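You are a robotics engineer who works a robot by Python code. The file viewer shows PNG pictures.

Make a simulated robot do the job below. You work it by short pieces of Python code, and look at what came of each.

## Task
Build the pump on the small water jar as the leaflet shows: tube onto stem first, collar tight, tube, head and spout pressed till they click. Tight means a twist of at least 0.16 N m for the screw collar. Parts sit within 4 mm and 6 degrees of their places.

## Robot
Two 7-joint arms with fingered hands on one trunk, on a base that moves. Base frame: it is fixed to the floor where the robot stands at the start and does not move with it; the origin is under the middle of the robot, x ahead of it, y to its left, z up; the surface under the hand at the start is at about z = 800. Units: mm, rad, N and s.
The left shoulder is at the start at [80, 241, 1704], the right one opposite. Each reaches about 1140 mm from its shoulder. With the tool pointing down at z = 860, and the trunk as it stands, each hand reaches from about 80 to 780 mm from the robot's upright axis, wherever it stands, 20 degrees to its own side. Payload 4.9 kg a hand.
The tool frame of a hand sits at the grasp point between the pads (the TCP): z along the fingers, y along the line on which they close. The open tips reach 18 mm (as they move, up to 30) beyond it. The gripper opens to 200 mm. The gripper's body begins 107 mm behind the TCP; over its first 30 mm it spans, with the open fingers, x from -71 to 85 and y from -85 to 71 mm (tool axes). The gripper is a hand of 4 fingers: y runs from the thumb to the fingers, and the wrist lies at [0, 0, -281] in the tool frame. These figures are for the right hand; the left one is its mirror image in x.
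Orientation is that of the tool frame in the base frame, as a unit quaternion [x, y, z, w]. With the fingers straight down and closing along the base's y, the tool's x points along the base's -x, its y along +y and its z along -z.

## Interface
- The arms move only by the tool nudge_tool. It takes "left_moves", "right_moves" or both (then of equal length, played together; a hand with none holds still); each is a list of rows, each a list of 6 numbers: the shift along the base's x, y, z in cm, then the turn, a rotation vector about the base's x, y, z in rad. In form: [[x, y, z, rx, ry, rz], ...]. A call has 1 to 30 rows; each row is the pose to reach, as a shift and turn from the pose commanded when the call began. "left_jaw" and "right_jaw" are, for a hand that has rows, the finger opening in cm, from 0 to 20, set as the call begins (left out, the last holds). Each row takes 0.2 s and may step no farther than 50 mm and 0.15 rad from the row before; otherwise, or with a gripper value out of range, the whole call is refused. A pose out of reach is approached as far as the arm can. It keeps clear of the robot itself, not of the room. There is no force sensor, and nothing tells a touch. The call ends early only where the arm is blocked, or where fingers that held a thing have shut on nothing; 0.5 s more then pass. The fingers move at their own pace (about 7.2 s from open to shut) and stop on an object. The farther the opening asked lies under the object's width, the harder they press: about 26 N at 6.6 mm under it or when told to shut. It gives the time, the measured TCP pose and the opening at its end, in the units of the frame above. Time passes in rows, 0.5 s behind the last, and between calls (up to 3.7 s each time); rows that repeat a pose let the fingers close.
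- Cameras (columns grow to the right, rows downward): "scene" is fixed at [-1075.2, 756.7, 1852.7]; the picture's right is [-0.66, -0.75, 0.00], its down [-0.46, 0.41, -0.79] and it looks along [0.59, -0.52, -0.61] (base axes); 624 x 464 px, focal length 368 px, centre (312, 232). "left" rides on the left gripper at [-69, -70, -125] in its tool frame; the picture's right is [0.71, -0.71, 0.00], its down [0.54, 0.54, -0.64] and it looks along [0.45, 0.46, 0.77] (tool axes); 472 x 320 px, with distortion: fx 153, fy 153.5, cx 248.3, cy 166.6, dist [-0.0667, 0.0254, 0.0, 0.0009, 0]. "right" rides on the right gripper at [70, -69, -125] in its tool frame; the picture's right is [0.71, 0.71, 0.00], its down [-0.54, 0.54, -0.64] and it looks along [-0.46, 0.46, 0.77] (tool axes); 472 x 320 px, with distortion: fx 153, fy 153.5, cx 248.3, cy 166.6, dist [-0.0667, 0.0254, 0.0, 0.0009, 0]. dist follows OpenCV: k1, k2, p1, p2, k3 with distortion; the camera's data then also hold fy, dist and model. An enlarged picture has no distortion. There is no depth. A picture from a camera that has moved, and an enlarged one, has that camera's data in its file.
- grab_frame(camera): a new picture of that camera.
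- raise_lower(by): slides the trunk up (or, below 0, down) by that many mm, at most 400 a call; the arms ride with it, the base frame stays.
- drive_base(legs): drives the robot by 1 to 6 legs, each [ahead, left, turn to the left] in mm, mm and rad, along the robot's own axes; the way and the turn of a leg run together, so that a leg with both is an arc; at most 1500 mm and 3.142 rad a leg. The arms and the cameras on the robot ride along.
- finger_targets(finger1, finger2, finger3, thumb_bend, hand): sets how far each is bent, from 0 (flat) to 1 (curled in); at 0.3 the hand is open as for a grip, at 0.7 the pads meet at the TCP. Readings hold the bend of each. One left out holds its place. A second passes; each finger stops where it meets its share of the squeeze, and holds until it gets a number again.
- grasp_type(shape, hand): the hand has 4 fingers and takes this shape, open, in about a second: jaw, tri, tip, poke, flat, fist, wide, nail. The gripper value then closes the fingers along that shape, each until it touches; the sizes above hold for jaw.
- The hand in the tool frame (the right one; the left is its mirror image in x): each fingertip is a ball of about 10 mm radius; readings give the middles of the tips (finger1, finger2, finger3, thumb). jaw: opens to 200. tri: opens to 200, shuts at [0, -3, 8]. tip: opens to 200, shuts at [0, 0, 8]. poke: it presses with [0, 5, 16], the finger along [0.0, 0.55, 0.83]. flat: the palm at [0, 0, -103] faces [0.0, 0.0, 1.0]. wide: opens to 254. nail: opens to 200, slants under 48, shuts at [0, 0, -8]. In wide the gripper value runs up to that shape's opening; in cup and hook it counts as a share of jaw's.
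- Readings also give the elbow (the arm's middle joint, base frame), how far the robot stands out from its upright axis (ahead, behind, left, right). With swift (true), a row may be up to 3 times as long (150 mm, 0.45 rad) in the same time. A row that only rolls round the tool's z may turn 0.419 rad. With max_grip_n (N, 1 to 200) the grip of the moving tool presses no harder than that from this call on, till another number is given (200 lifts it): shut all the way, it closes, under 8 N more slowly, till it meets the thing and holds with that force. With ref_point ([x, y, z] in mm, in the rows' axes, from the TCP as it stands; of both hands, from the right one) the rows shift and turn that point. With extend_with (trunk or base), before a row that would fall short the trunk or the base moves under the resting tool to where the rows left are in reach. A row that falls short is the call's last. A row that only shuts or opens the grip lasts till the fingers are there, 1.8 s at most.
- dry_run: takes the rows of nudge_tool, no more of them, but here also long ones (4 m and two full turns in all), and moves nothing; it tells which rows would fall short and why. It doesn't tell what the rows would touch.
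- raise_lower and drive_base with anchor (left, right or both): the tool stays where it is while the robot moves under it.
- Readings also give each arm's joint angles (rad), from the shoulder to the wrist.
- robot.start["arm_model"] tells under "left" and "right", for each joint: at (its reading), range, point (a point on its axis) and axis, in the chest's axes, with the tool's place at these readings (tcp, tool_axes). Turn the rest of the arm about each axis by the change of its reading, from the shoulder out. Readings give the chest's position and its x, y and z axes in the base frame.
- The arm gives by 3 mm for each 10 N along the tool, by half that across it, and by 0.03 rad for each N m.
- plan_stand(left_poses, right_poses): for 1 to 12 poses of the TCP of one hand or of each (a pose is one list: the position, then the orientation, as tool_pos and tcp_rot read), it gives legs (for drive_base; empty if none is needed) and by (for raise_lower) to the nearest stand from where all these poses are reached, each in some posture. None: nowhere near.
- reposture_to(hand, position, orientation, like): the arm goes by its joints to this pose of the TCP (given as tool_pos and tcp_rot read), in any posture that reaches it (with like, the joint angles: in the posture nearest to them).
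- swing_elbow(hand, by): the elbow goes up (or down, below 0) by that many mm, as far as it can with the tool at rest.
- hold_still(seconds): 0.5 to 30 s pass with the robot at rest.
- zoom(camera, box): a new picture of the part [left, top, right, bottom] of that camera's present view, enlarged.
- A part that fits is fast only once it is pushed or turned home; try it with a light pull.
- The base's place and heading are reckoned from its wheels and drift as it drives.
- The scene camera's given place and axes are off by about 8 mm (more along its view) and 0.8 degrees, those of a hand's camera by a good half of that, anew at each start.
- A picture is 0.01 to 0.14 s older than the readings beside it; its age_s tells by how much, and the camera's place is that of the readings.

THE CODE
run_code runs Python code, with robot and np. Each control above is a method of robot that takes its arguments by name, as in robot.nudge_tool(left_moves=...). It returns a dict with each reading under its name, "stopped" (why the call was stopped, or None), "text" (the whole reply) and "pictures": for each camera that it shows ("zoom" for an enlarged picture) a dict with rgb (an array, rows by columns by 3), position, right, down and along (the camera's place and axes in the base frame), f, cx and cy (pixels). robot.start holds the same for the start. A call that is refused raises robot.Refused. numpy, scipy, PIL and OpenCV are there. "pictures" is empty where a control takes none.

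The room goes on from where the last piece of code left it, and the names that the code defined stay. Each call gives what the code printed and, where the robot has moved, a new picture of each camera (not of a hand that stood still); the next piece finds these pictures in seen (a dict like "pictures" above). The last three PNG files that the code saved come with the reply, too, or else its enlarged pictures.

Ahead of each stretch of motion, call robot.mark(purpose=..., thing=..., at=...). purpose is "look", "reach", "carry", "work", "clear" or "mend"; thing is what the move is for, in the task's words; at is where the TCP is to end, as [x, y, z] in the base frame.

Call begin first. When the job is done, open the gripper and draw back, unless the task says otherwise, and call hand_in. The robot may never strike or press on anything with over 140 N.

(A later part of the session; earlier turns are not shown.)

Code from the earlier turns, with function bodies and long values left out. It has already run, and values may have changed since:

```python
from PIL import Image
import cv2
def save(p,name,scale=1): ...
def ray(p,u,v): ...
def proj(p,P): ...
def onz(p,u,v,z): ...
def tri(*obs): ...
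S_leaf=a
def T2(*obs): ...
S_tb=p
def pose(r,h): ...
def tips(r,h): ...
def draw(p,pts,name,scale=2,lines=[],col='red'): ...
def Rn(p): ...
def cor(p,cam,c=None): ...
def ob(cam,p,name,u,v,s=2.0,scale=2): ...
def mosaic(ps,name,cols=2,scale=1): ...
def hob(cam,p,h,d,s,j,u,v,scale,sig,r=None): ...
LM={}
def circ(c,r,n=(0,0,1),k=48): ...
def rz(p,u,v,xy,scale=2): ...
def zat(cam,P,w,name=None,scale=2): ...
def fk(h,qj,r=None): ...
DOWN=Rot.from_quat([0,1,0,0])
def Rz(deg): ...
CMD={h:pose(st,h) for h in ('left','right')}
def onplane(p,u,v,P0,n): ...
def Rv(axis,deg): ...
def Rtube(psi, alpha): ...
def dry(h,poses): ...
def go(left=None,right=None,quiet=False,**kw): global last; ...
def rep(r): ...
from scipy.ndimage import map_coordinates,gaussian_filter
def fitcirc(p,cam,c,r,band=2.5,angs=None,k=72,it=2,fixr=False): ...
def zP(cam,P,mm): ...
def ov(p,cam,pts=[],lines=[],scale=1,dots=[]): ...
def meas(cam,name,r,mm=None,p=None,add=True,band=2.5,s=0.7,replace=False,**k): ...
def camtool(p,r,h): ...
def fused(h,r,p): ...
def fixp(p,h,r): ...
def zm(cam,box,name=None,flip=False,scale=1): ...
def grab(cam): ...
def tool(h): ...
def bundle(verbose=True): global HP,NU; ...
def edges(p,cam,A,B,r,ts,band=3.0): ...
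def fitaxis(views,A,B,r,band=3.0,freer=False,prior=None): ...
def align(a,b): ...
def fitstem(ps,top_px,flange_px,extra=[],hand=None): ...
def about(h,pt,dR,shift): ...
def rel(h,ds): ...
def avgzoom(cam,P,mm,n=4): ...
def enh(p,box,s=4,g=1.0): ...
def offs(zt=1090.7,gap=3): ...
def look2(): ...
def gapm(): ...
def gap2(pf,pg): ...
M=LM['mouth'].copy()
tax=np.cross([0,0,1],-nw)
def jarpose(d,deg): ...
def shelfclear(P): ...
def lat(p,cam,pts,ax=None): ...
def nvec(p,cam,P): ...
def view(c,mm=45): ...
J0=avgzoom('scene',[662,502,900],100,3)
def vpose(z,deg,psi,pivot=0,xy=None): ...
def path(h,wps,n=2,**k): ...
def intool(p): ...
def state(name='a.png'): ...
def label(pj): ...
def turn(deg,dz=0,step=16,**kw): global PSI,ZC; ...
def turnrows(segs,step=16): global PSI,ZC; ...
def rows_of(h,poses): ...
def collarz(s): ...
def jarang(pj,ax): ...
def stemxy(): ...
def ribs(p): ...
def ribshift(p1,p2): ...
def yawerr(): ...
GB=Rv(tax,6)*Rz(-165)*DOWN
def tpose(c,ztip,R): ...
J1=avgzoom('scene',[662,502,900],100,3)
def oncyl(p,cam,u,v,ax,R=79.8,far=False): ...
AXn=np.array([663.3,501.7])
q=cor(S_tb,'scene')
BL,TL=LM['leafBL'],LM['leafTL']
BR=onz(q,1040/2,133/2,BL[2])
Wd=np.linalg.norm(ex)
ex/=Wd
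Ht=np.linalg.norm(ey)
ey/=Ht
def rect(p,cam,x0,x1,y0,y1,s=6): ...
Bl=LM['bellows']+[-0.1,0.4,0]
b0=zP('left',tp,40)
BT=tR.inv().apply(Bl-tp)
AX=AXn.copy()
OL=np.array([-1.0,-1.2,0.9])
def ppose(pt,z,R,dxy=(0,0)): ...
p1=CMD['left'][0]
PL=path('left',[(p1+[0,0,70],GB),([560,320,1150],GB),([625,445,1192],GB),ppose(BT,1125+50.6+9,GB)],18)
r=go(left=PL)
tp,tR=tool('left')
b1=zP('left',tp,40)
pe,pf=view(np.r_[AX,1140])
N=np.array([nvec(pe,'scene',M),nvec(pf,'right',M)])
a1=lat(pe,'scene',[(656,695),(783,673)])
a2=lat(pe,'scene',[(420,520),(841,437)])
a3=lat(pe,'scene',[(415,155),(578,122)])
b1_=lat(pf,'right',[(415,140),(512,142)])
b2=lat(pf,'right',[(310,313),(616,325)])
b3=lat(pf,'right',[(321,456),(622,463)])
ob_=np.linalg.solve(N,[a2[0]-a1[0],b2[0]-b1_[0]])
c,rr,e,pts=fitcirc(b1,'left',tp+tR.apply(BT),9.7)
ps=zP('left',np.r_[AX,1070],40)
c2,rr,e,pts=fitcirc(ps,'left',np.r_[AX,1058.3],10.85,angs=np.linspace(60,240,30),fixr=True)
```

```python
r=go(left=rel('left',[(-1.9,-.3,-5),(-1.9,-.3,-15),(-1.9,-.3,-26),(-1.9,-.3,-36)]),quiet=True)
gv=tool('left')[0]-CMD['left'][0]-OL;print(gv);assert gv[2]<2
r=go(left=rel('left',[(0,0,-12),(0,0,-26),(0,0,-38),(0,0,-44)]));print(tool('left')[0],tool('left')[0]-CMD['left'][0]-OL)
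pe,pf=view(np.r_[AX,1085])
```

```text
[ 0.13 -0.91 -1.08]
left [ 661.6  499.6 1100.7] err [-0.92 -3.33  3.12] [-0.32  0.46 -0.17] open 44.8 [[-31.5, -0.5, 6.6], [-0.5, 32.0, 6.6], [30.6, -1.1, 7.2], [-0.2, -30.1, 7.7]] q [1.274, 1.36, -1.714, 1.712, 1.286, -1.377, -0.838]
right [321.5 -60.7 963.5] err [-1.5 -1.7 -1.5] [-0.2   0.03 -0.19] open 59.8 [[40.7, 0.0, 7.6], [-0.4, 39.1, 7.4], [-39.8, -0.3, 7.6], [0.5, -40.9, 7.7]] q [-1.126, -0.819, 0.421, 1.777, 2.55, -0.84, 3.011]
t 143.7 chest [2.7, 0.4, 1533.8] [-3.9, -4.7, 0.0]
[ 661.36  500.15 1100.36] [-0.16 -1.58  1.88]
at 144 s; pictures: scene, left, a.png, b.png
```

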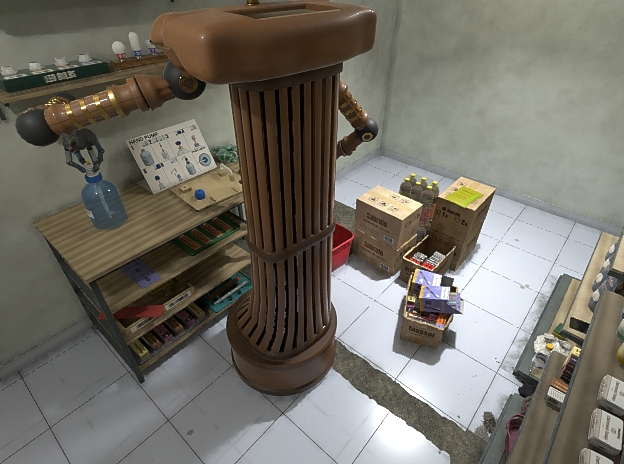

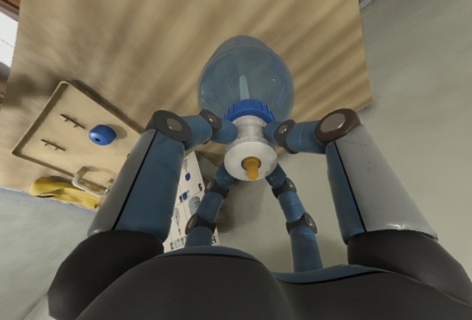

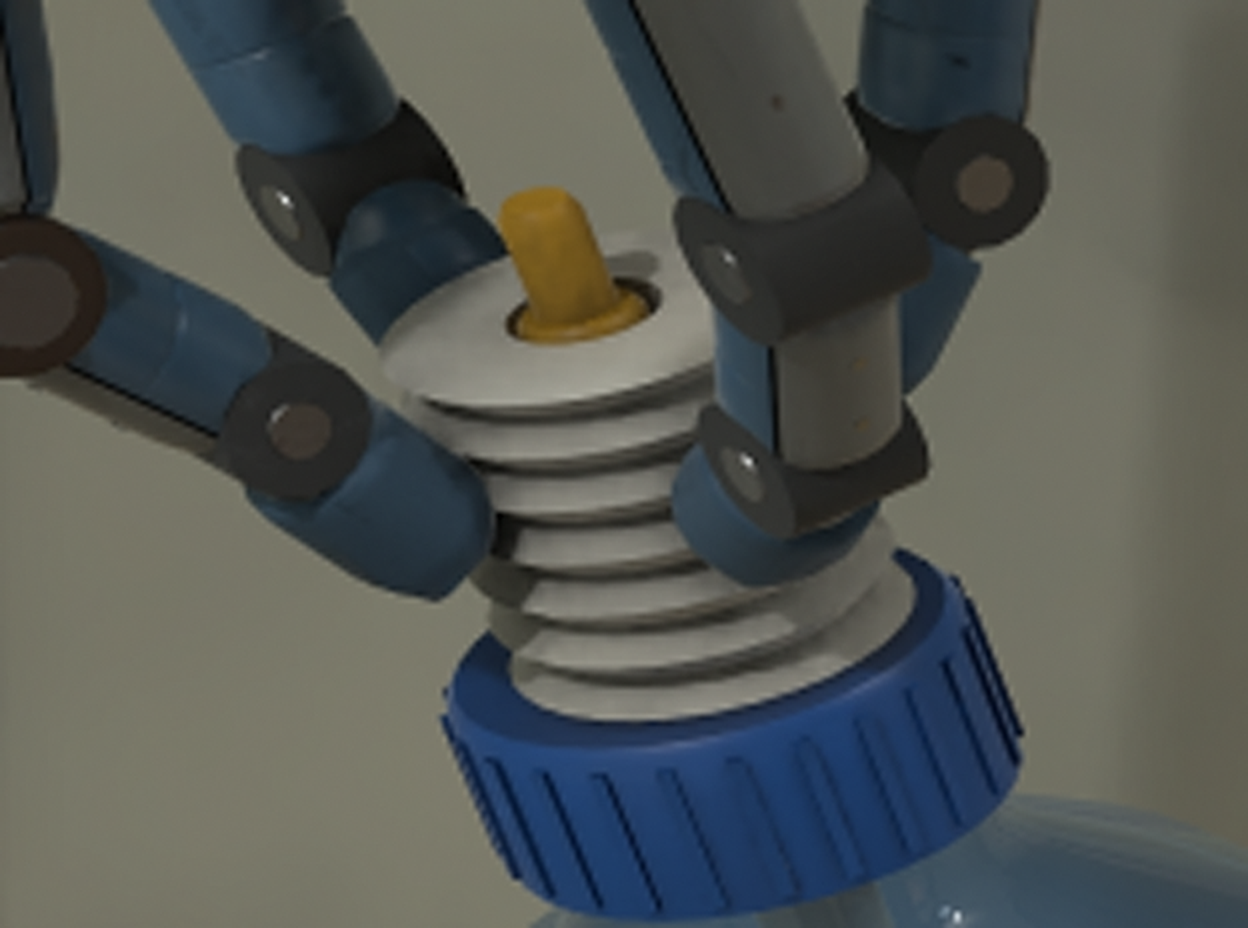

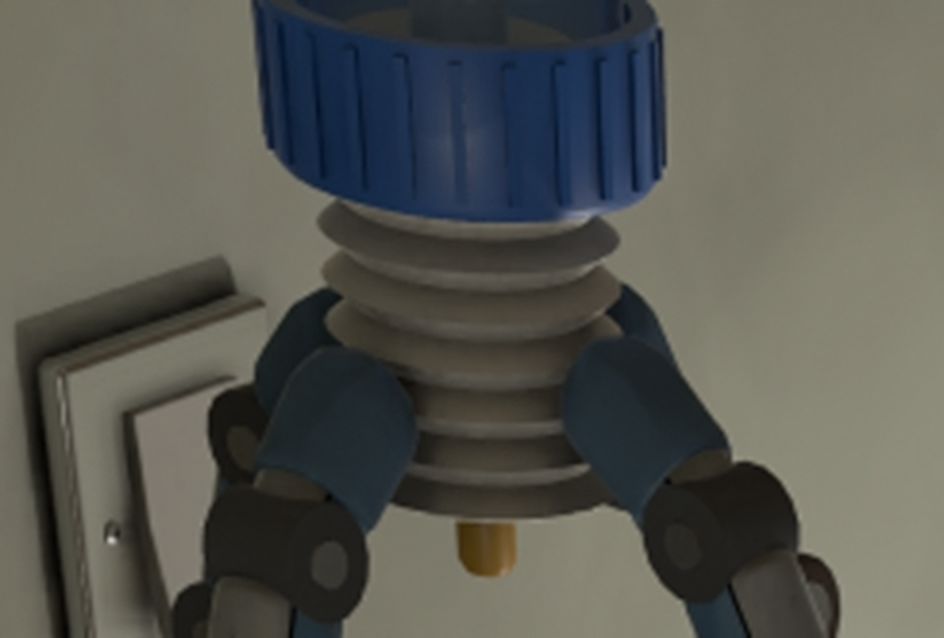

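```python
robot.mark(purpose='mend',thing='jar (turn back)',at=[663.3,501.3,1055.])
r=go(left=[CMD['left']],left_jaw=8.2,quiet=True);assert r['left_opening']>77
AX=np.array([663.3,501.3]);OL=np.array([-1.2,-2.2,1.0]);PSI=-165.;ZC=1055.
P=path('left',[vpose(ZC,0,PSI)],5);print(shelfclear(P))
r=go(left=P,quiet=True);print(tool('left')[0])
r=go(left=[CMD['left']],left_jaw=0,max_grip_n=200,quiet=True);assert 57<r['left_opening']<66
s5=state()
def jarang2(pj,ax):
    q=cor(pj,'scene');a=np.radians(np.arange(100,200,0.1));g=pj['rgb'].astype(float);g=g[...,0];v=0
    for z in np.arange(880,908,2.):
        uv=proj(q,np.c_[ax[0]+79.8*np.cos(a),ax[1]+79.8*np.sin(a),0*a+z]);v=v+map_coordinates(g,[uv[:,1]-.5,uv[:,0]-.5],order=1)
    return round(np.degrees(a[np.argmin(np.gradient(gaussian_filter(v,3)))]),1)
print('label',jarang2(J0,M[:2]),jarang2(s5[3],AX))
P=[vpose(ZC+0.6,0,PSI+a) for a in (3,10,18,26,33,37)];PSI+=37;ZC+=0.6
r=go(left=P,quiet=True);s6=state();print('label',jarang2(s6[3],AX),'ribs',ribshift(s5[0],s6[0]),'lag',yawerr())
```

```text
[35, 33, 34, 37, 39]
[ 662.75  502.79 1055.69]
tcp [ 662.05  502.3  1054.49] give [-1.25  1.   -0.51]
label 151.0 121.4
tcp [ 663.35  501.61 1056.06] give [0.05 0.31 0.46]
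label 160.0 ribs -0.2 lag 0.26
at 150 s; pictures: scene, left, a.png
```

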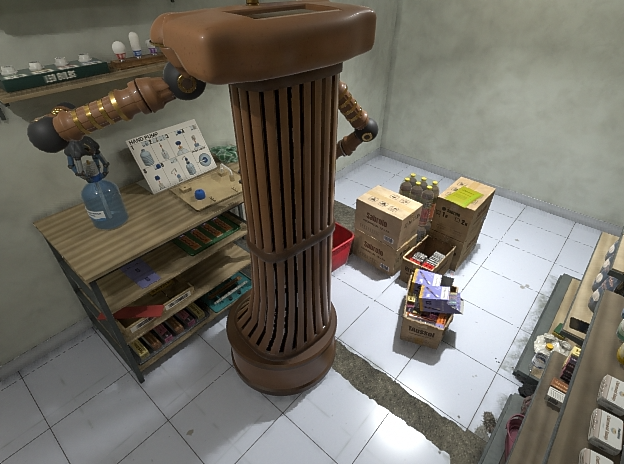

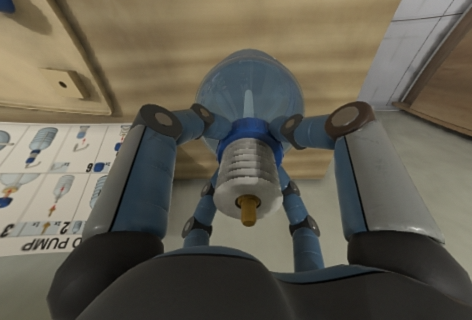

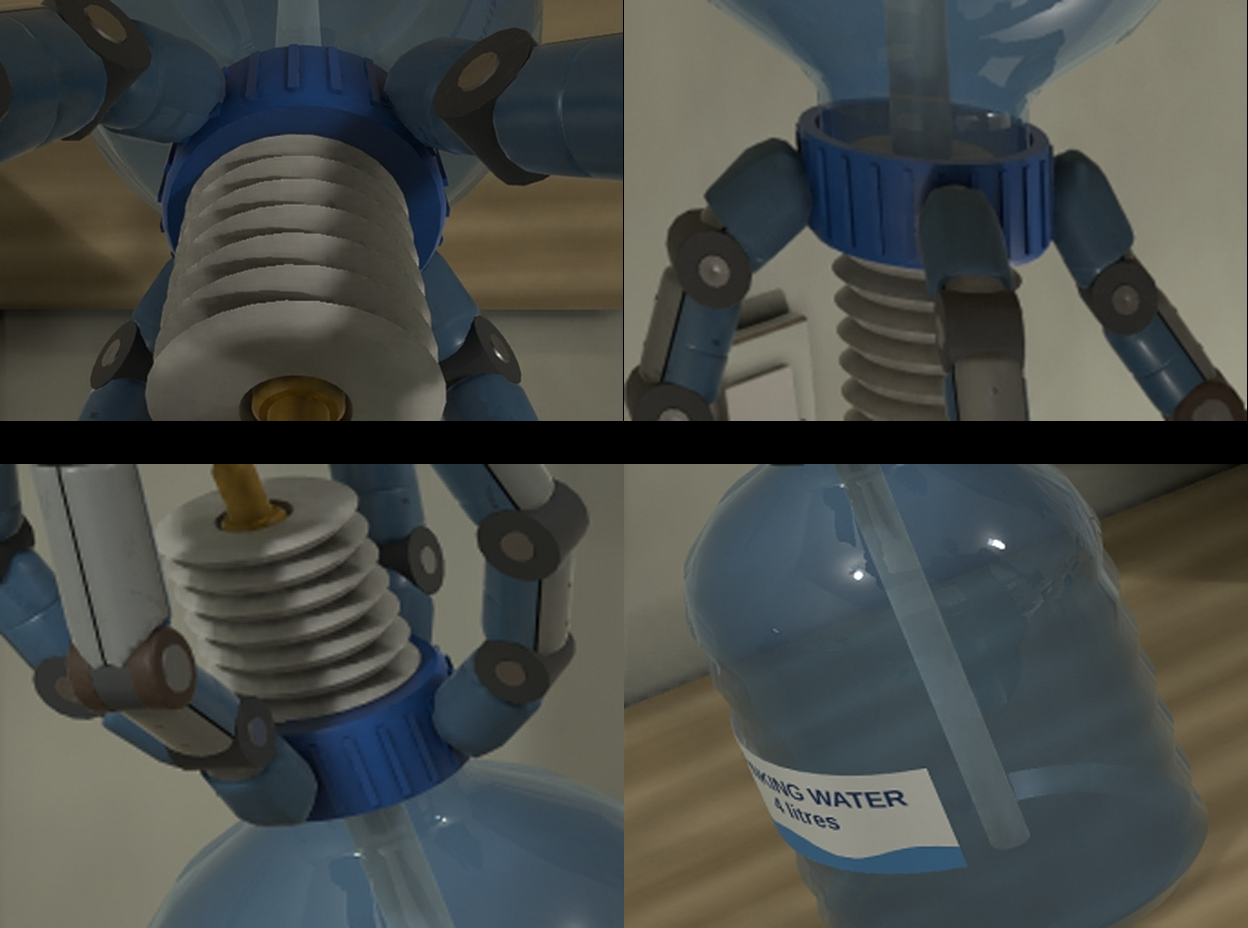

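```python
robot.mark(purpose='work',thing='collar (check tight)',at=[663.3,501.3,1055.])
AX=np.array([662.6,501.3])
P=[vpose(ZC-4,0,PSI),vpose(ZC-8,0,PSI),vpose(ZC-10.5,0,PSI)];ZC-=10.5;P+=[vpose(ZC,0,PSI-a) for a in (2.5,5,7.5,10)];PSI-=10
r=go(left=P,quiet=True);s7=state();print('label',jarang2(s7[3],np.array([663.3,501.3])),'ribs',ribshift(s6[0],s7[0]),'lag',yawerr(),r['left_fingertips'])
```

```text
tcp [ 662.83  502.57 1054.95] give [0.23 1.27 9.85]
label 153.2 ribs -1.9000000000000001 lag 1.08 [[-38.8, 2.5, 5.7], [3.7, 40.1, 7.2], [38.9, -1.9, 6.5], [0.2, -37.2, 7.6]]
at 152 s; pictures: scene, left, a.png
```

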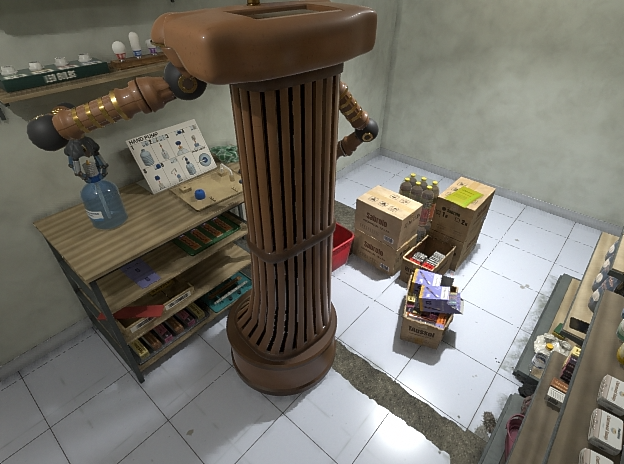

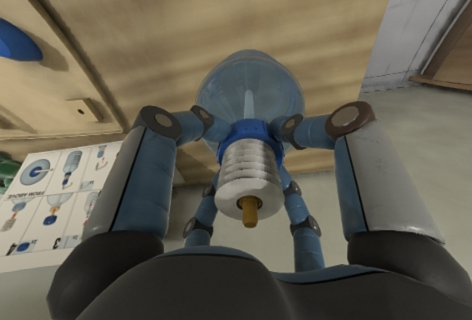

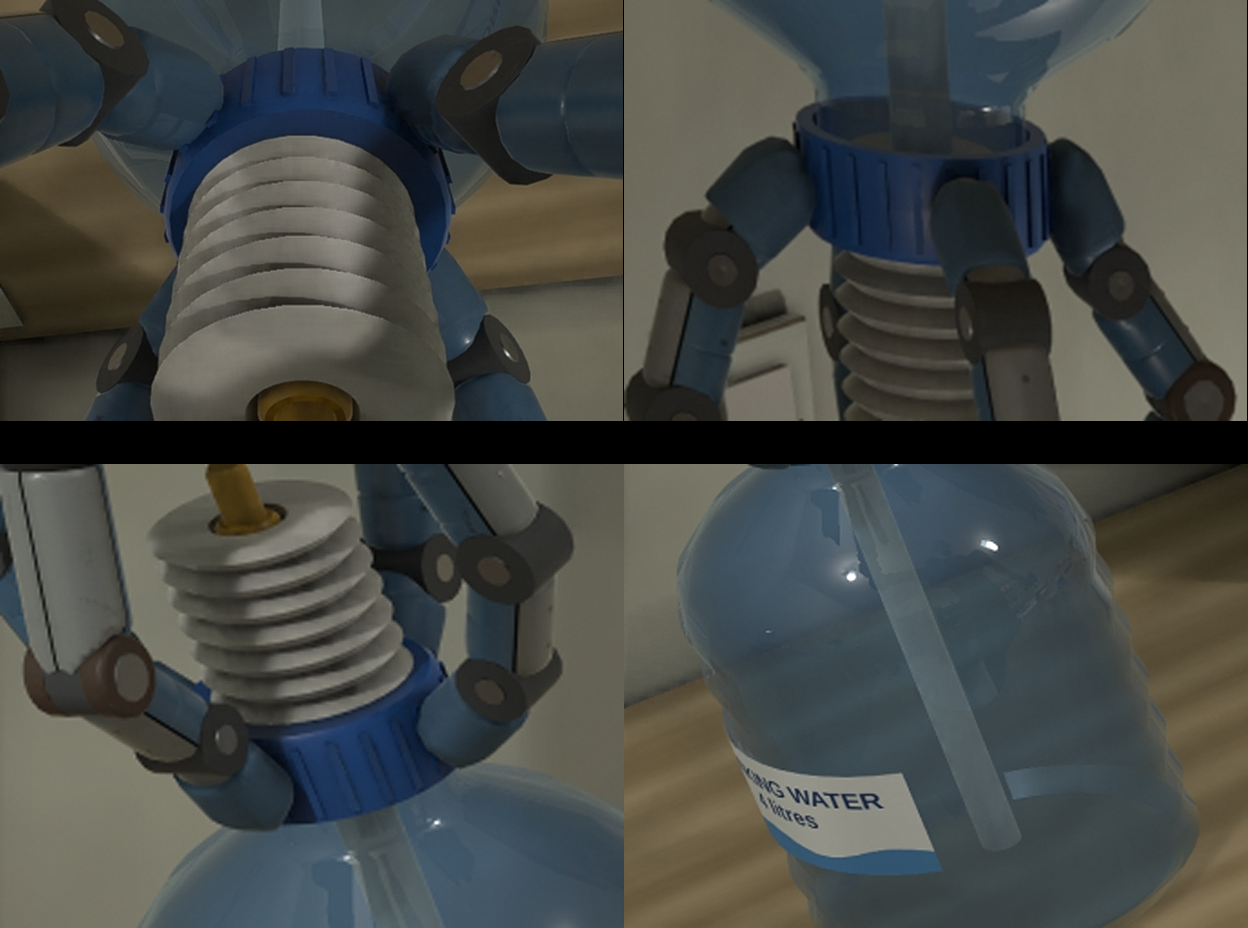

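```python
robot.mark(purpose='clear',thing='collar',at=[663.,502.,1160.])
AX=np.array([663.0,502.0])
r=go(left=[vpose(ZC+5,0,PSI+1.2),vpose(ZC+9.7,0,PSI+2.0)],quiet=True);ZC+=9.7;PSI+=2
r=go(left=[CMD['left']],left_jaw=7.8,quiet=True);assert r['left_opening']>74
Hd=LM['head'].copy();GH=Rv(tax,6)*Rz(-135)*DOWN
PL=path('left',[vpose(1088,4,PSI),vpose(1160,7,PSI),([625,370,1150],Rv(tax,7)*Rz(-135)*DOWN),([573,92,955],GH),tpose(Hd,872,GH)],18)
print(len(PL),min(shelfclear(PL)),[p.round().tolist() for p,_ in PL[3:9]],dry('left',PL))
robot.mark(purpose='reach',thing='head',at=[float(Hd[0]),float(Hd[1]),829.])
r=go(left=PL,left_jaw=7.0);print(tool('left')[0]-CMD['left'][0])
p=zP('left',Hd,36);c,rr,e,pts=fitcirc(p,'left',Hd-[0,0,1.8],22,2.5);print(c,rr,e)
Sj=avgzoom('scene',M+[0,0,35],45,3);Rj=avgzoom('right',M+[0,0,30],55,3);J1=avgzoom('scene',[662,502,900],100,3);print(jarang2(J1,AX))
mosaic([ov(p,'left',[Hd],[],1,pts),ov(Rj,'right',[M,M+[0,0,75]])],'a.png',2,1.5);ov(Sj,'scene',[M,M+[0,0,75]],scale=2).save('b.png')
```

```text
25 26 [[664.0, 504.0, 1101.0], [664.0, 504.0, 1134.0], [664.0, 504.0, 1159.0], [660.0, 491.0, 1158.0], [649.0, 455.0, 1156.0], [636.0, 410.0, 1154.0]] every row is in reach
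left [570.6  70.4 880.5] err [ 0.26 -3.46  1.44] [-0.02 -0.21  0.11] open 69.9 [[-43.7, 0.6, 8.4], [0.0, 45.0, 7.9], [45.0, 0.4, 8.4], [-0.2, -45.4, 8.0]] q [0.688, 0.963, -1.95, 1.754, 0.782, -1.351, 0.494]
right [322.1 -62.1 964.6] err [-0.9 -3.1 -0.4] [-0.1  -0.06 -0.05] open 59.8 [[40.7, 0.0, 7.6], [-0.4, 39.1, 7.4], [-39.8, -0.3, 7.6], [0.5, -40.9, 7.7]] q [-1.124, -0.819, 0.421, 1.777, 2.55, -0.84, 3.011]
t 160.7 chest [3.9, -1.6, 1534.9] [-3.9, -4.7, 0.0]
[-0.21 -2.46  1.32]
[571.08  72.74 841.03] 21.948878806653788 0.04102982556355883
151.6
at 161 s; pictures: scene, left, a.png, b.png
```

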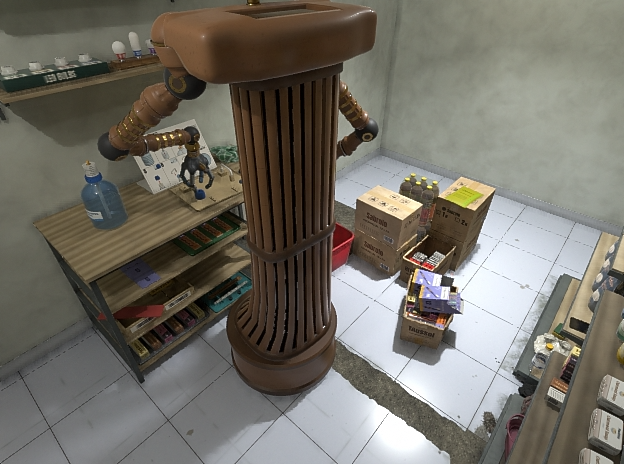

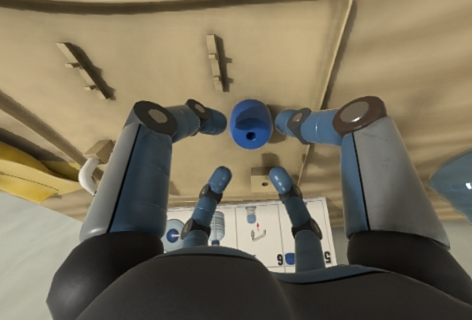

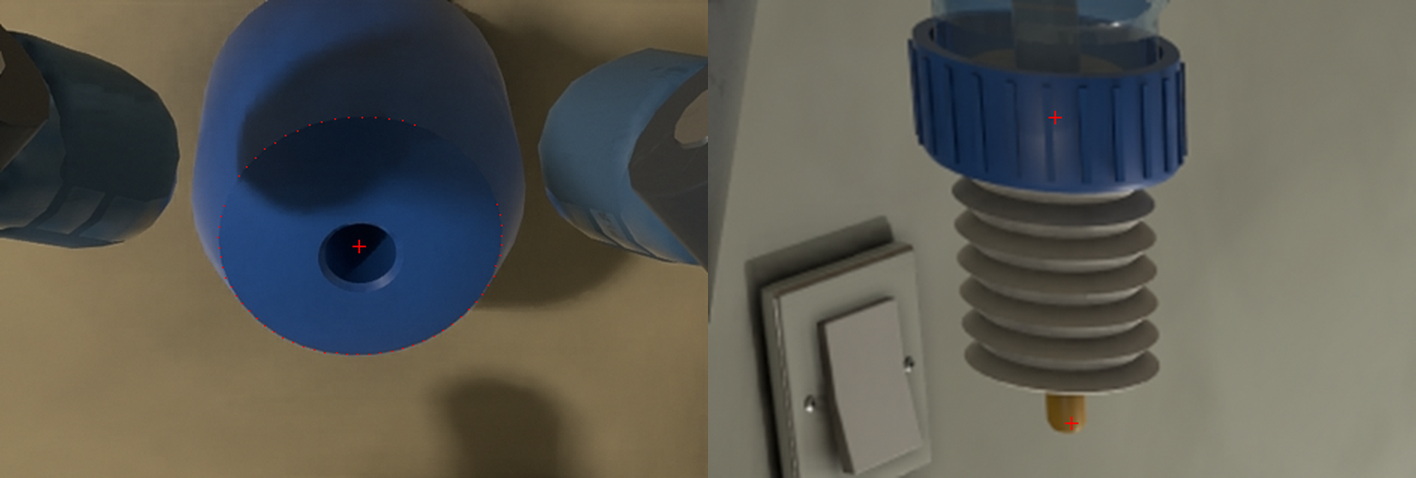

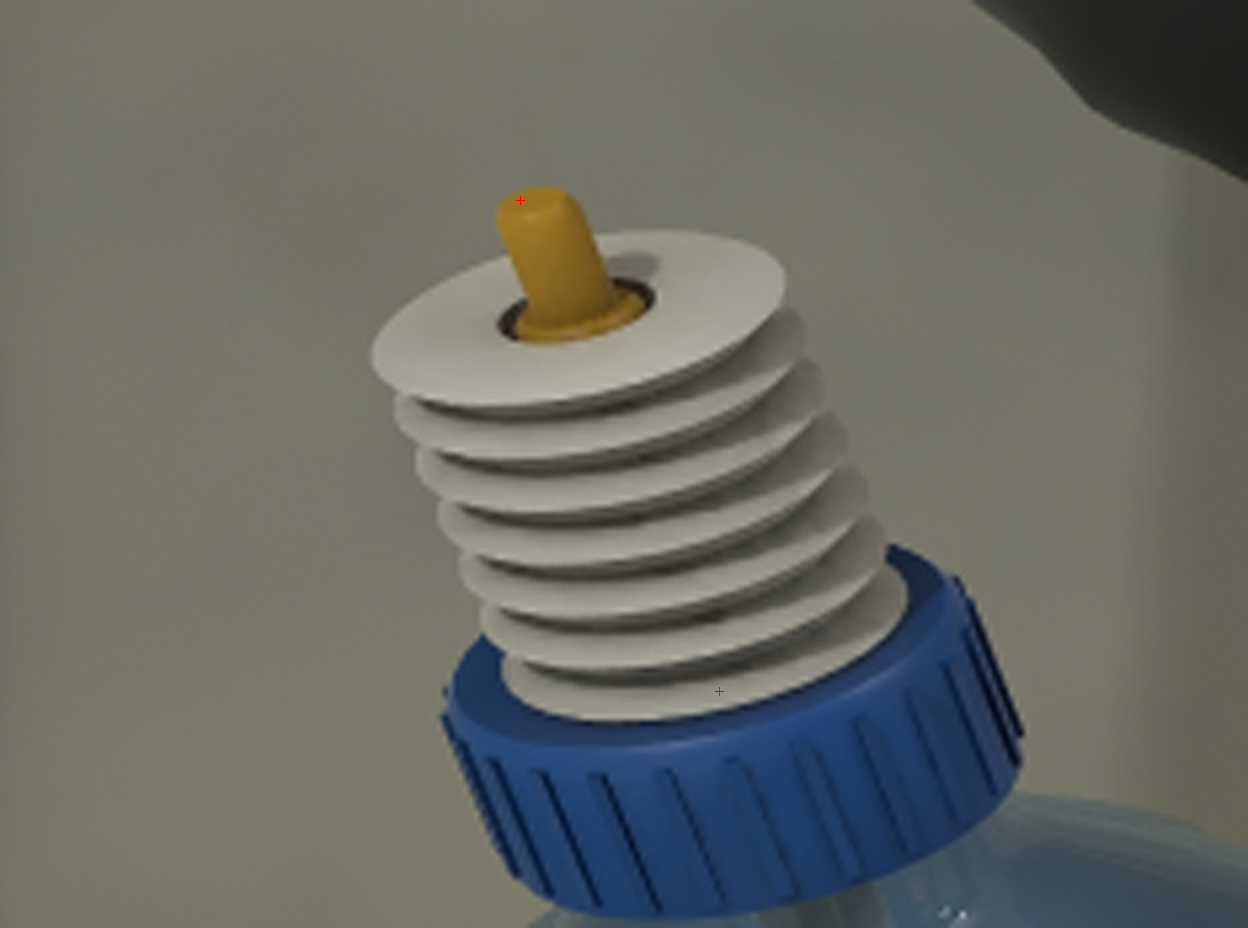

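```python
Hd=np.array([570.7,72.7,842.8]);OT=np.array([-0.6,-2.2,1.2]);GH=Rv(tax,6)*Rz(-110)*DOWN
r=go(left=path('left',[tpose(Hd,838,Rv(tax,6)*Rz(-113)*DOWN),tpose(Hd,822,GH)],6),quiet=True);print(tool('left')[0])
r=go(left=[CMD['left']],left_jaw=0,max_grip_n=200);assert 42<r['left_opening']<58
tp,tR=tool('left');b0=zP('left',tp,40);HB=tR.inv().apply(np.r_[Hd[:2],803]-tp);print(HB)
AX=np.array([663.0,501.2]);OL=np.array([-1.0,-1.2,0.9])
p1=CMD['left'][0]
PL=path('left',[(p1+[0,0,60],GH),([605,300,1120],GH),([640,445,1172],GH),ppose(HB,1125+8,GH)],18);print(len(PL),min(shelfclear(PL)),dry('left',PL))
robot.mark(purpose='carry',thing='head',at=[662.2,501.2,1135.])
r=go(left=PL);tp,tR=tool('left');print(tp,tp+tR.apply(HB));b1=zP('left',tp,40);mosaic([b0,b1],'c.png',2,1.3)
pe,pf=view(np.r_[AX,1138])
```

```text
[569.    74.05 829.69]
left [568.1  74.  828.9] err [-2.37 -0.8   0.14] [-0.14 -0.23 -0.15] open 49.0 [[-32.4, -1.2, 7.6], [-0.3, 34.0, 8.0], [34.2, 0.8, 8.2], [-0.1, -33.1, 6.8]] q [0.73, 0.815, -1.913, 1.646, 0.668, -1.339, 0.806]
right [322.1 -62.1 964.7] err [-0.9 -3.1 -0.3] [-0.1  -0.06 -0.05] open 59.8 [[40.7, 0.0, 7.6], [-0.4, 39.1, 7.4], [-39.8, -0.3, 7.6], [0.5, -40.9, 7.7]] q [-1.124, -0.817, 0.421, 1.775, 2.55, -0.84, 3.011]
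t 163.9 chest [3.6, -1.6, 1535.2] [-3.9, -4.7, 0.0]
[-2.25 -0.02 26.3 ]
20 31 every row is in reach
left [ 660.3  502.1 1158.5] err [-1.76 -2.09  0.14] [-0.14 -0.23 -0.15] open 49.3 [[-31.8, 0.5, 8.6], [-0.3, 34.0, 8.0], [33.8, 0.1, 5.9], [-0.1, -33.1, 6.8]] q [1.29, 1.276, -1.515, 1.759, 1.236, -1.583, 0.093]
right [322.6 -60.2 964.4] err [-0.4 -1.2 -0.6] [-0.24 -0.01  0.07] open 59.8 [[40.7, 0.0, 7.6], [-0.4, 39.1, 7.4], [-39.8, -0.3, 7.6], [0.5, -40.9, 7.7]] q [-1.126, -0.817, 0.421, 1.775, 2.55, -0.84, 3.011]
t 168.9 chest [3.2, 1.4, 1534.9] [-3.9, -4.7, 0.0]
[ 660.61  503.06 1159.93] [ 662.63  501.16 1133.68]
at 169 s; pictures: scene, left, c.png, a.png, b.png
```

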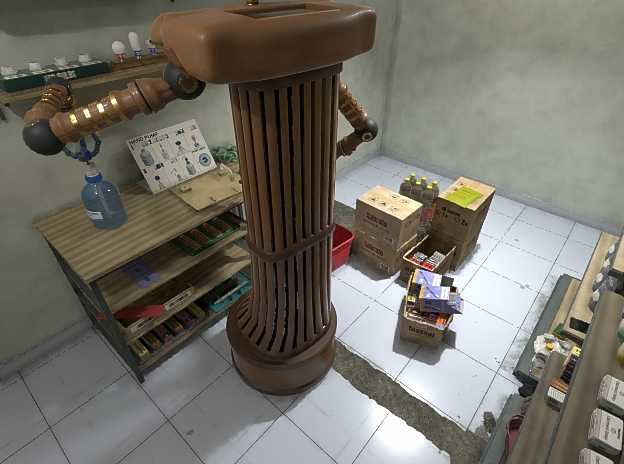

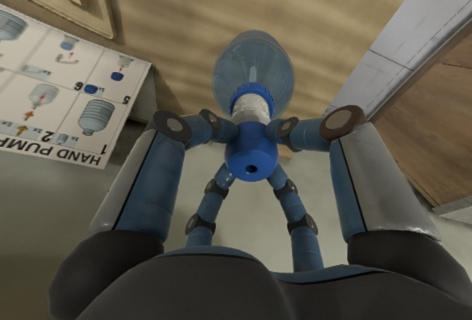

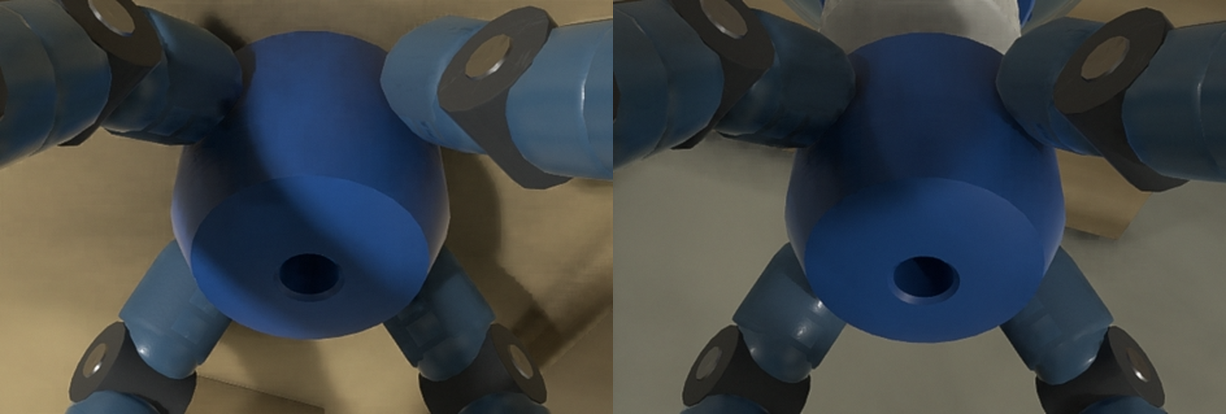

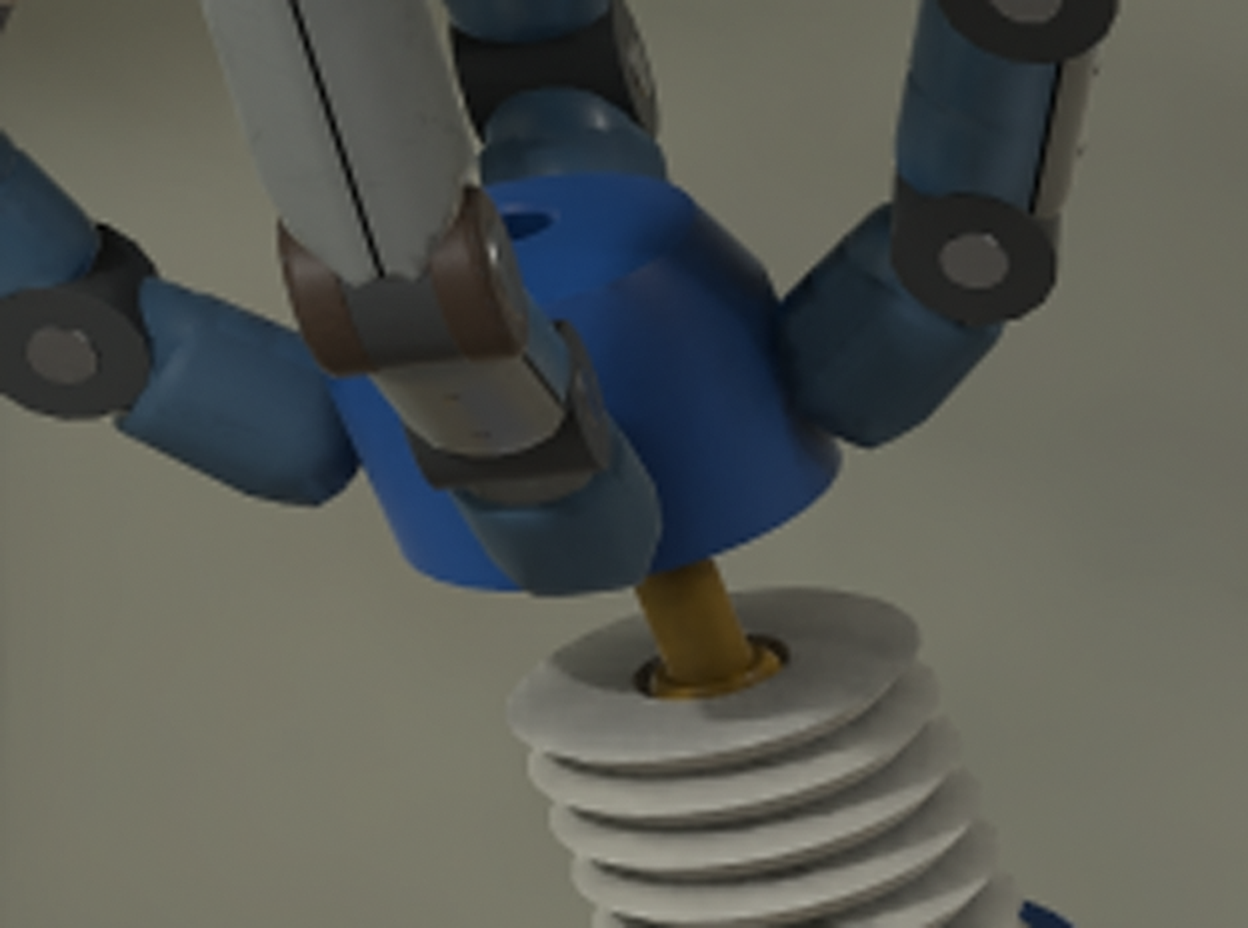

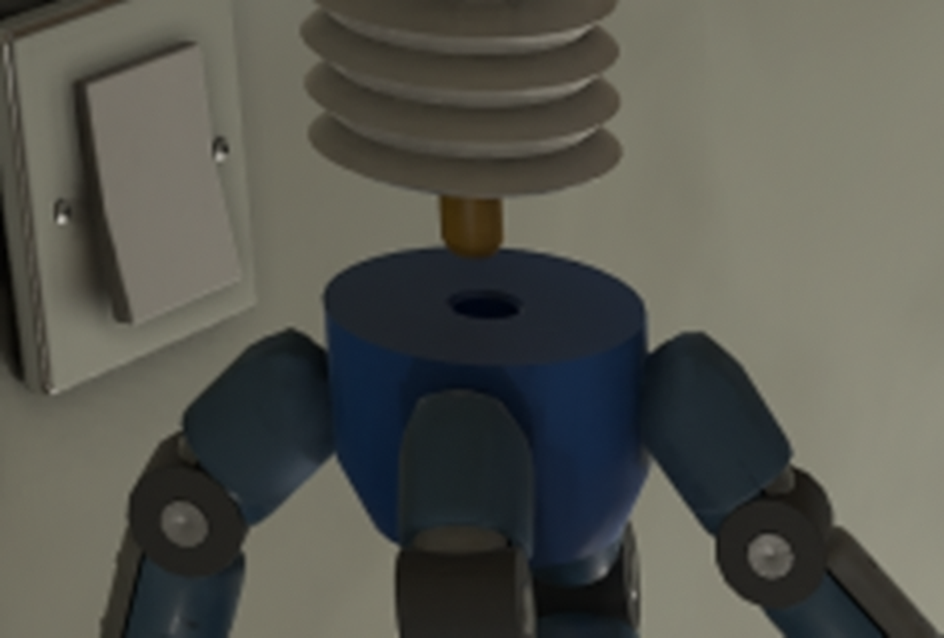

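```python
def latfit(p,cam,r,z0,z1,l0=0,band=3):
    n=np.r_[nvec(p,cam,M),0];out=None
    for b in (band,1.2):
        A=np.r_[M[:2],z0]+n*l0;E=edges(p,cam,A,A+[0,0,10],r,np.linspace(0,z1-z0,14),b)
        v=np.array([[(e[2]-M)@n,e[2][2]] for e in E]);lo=v[v[:,0]<l0];hi=v[v[:,0]>l0];l0=(np.median(lo[:,0])+np.median(hi[:,0]))/2
    return round(l0,2),round((np.median(hi[:,0])-np.median(lo[:,0]))/2,2),round(np.degrees((np.polyfit(lo[:,1],lo[:,0],1)[0]+np.polyfit(hi[:,1],hi[:,0],1)[0])/2),1)
a1=latfit(pe,'scene',5.2,1112,1119,1);a2=latfit(pe,'scene',27,1134.5,1137.5,0);b1_=latfit(pf,'right',5.2,1117.5,1121.5,0.5);b2=latfit(pf,'right',27,1134.5,1139,-1)
print(a1,a2,b1_,b2,lat(pf,'right',[(323,298),(646,316)]),lat(pf,'right',[(448,303),(522,307)]),lat(pe,'scene',[(402,555),(841,455)]))
N=np.array([nvec(pe,'scene',M),nvec(pf,'right',M)]);o_=np.linalg.solve(N,[a2[0]-a1[0],b2[0]-b1_[0]]);print(o_)
print('scene edges',[rz(cor(pe,'scene'),u,v,M) for u,v in [(330,385),(400,550),(768,285),(838,445)]],'right',[rz(cor(pf,'right'),u,v,M) for u,v in [(323,300),(336,452),(646,318),(650,458)]])
```

```text
(np.float64(1.32), np.float64(4.98), np.float64(-0.2)) (np.float64(-0.86), np.float64(27.1), np.float64(-17.9)) (np.float64(-0.08), np.float64(5.1), np.float64(2.3)) (np.float64(-1.76), np.float64(26.88), np.float64(-1.3)) (np.float64(-1.7), np.float64(26.9), np.float64(1134.4)) (np.float64(-1.6), np.float64(6.2), np.float64(1134.4)) (np.float64(-1.25), np.float64(26.85), np.float64(1133.4))
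[-0.67  2.3 ]
scene edges [(-28.2, 1158.2), (-28.1, 1134.2), (24.9, 1158.7), (25.7, 1135.0)] right [(25.2, 1134.5), (25.0, 1160.4), (-28.6, 1135.0), (-28.7, 1159.3)]
at 169 s; pictures: none, as the robot has not moved
```

```python
r=go(left=rel('left',[(.5,-2.5,-3.5),(.5,-2.6,-7.5)]),quiet=True);print(tool('left')[0],tool('left')[0]-CMD['left'][0])
pe,pf=view(np.r_[AX,1130])
print(latfit(pe,'scene',27,1128.5,1132,1),latfit(pf,'right',27,1128,1132,0),latfit(pf,'right',25.3,1108,1109,0.5))
```

```text
[ 661.97  499.19 1151.98] [-0.59 -2.4   1.11]
(np.float64(2.2), np.float64(26.94), np.float64(-9.8)) (np.float64(0.81), np.float64(27.01), np.float64(0.3)) (np.float64(0.21), np.float64(25.36), np.float64(-1.1))
at 170 s; pictures: scene, left, a.png, b.png
```

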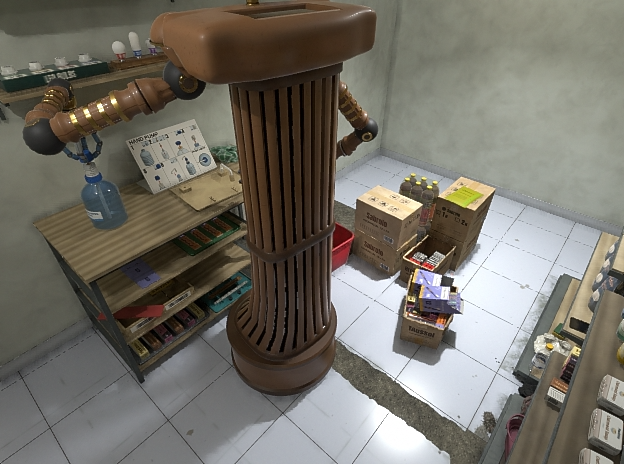

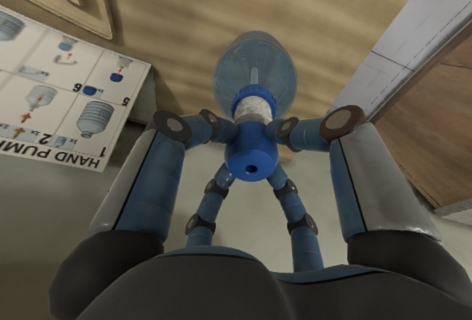

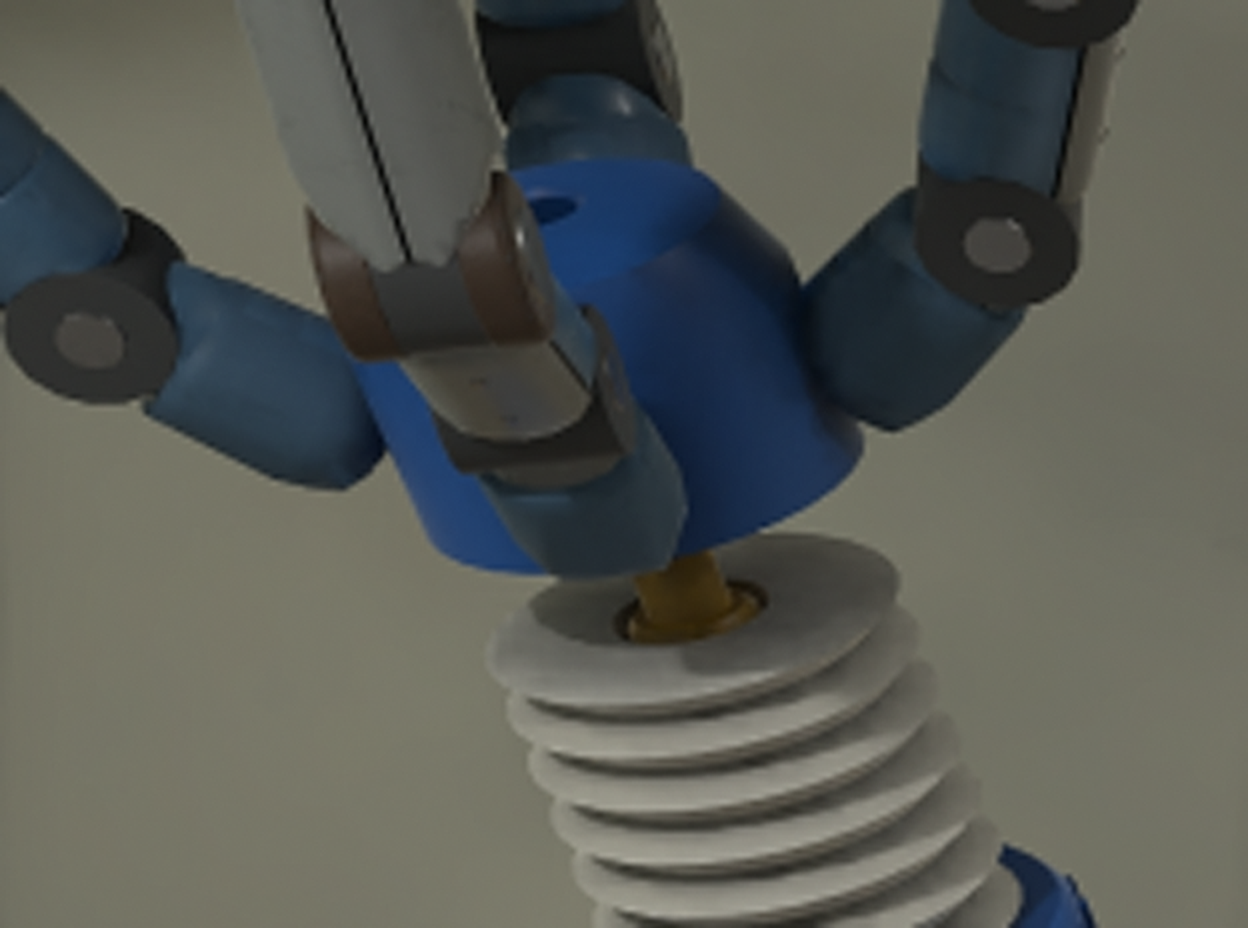

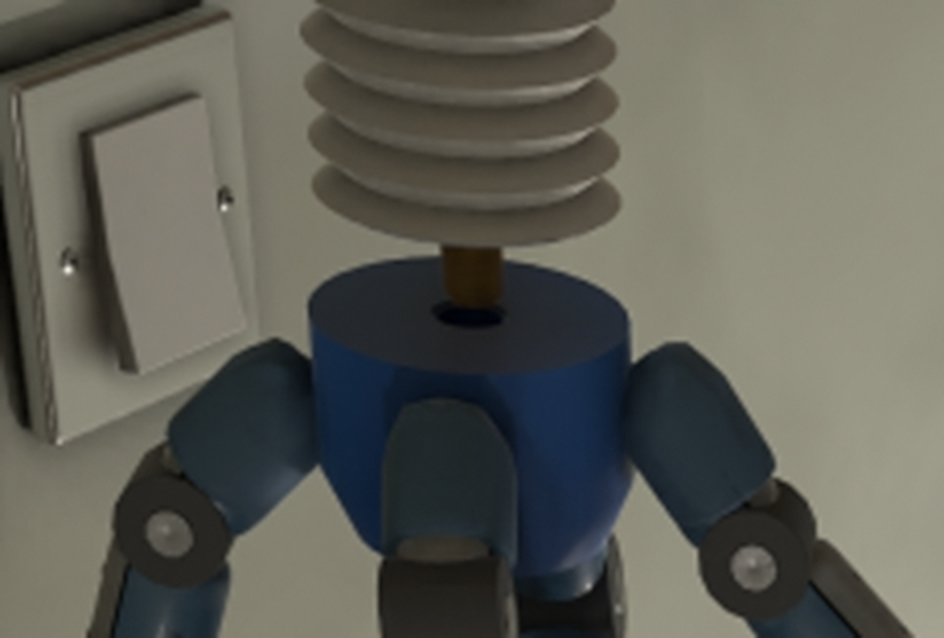

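```python
robot.mark(purpose='work',thing='head (press on)',at=[661.3,499.9,1134.])
r=go(left=rel('left',[(-.7,.7,-.5),(-.7,.7,-3),(-.7,.7,-7)]),quiet=True)
gv=tool('left')[0]-CMD['left'][0];print(tool('left')[0],gv);assert gv[2]<3
r=go(left=rel('left',[(0,0,-5),(0,0,-10),(0,0,-13),(0,0,-16),(0,0,-18.5)]));print(tool('left')[0],tool('left')[0]-CMD['left'][0])
pe,pf=view(np.r_[AX,1120]);pe_press,pf_press=pe,pf
```

```text
[ 661.66  501.29 1145.34] [-0.2  -1.    1.48]
left [ 660.4  500.8 1131.6] err [-1.46 -1.49  6.24] [-0.08 -0.32  0.02] open 49.4 [[-31.8, 0.5, 8.6], [-0.3, 34.0, 8.0], [33.8, 0.1, 5.9], [-0.1, -33.1, 6.8]] q [1.286, 1.25, -1.548, 1.74, 1.203, -1.55, 0.086]
right [322.2 -60.4 964.4] err [-0.8 -1.4 -0.6] [-0.13  0.05 -0.15] open 59.8 [[40.7, 0.0, 7.6], [-0.4, 39.1, 7.4], [-39.8, -0.3, 7.6], [0.5, -40.9, 7.7]] q [-1.126, -0.815, 0.421, 1.773, 2.55, -0.84, 3.011]
t 171.8 chest [0.9, 0.3, 1534.8] [-3.9, -4.7, 0.0]
[ 660.52  500.25 1132.34] [-1.33 -2.04  6.98]
at 172 s; pictures: scene, left, a.png, b.png
```

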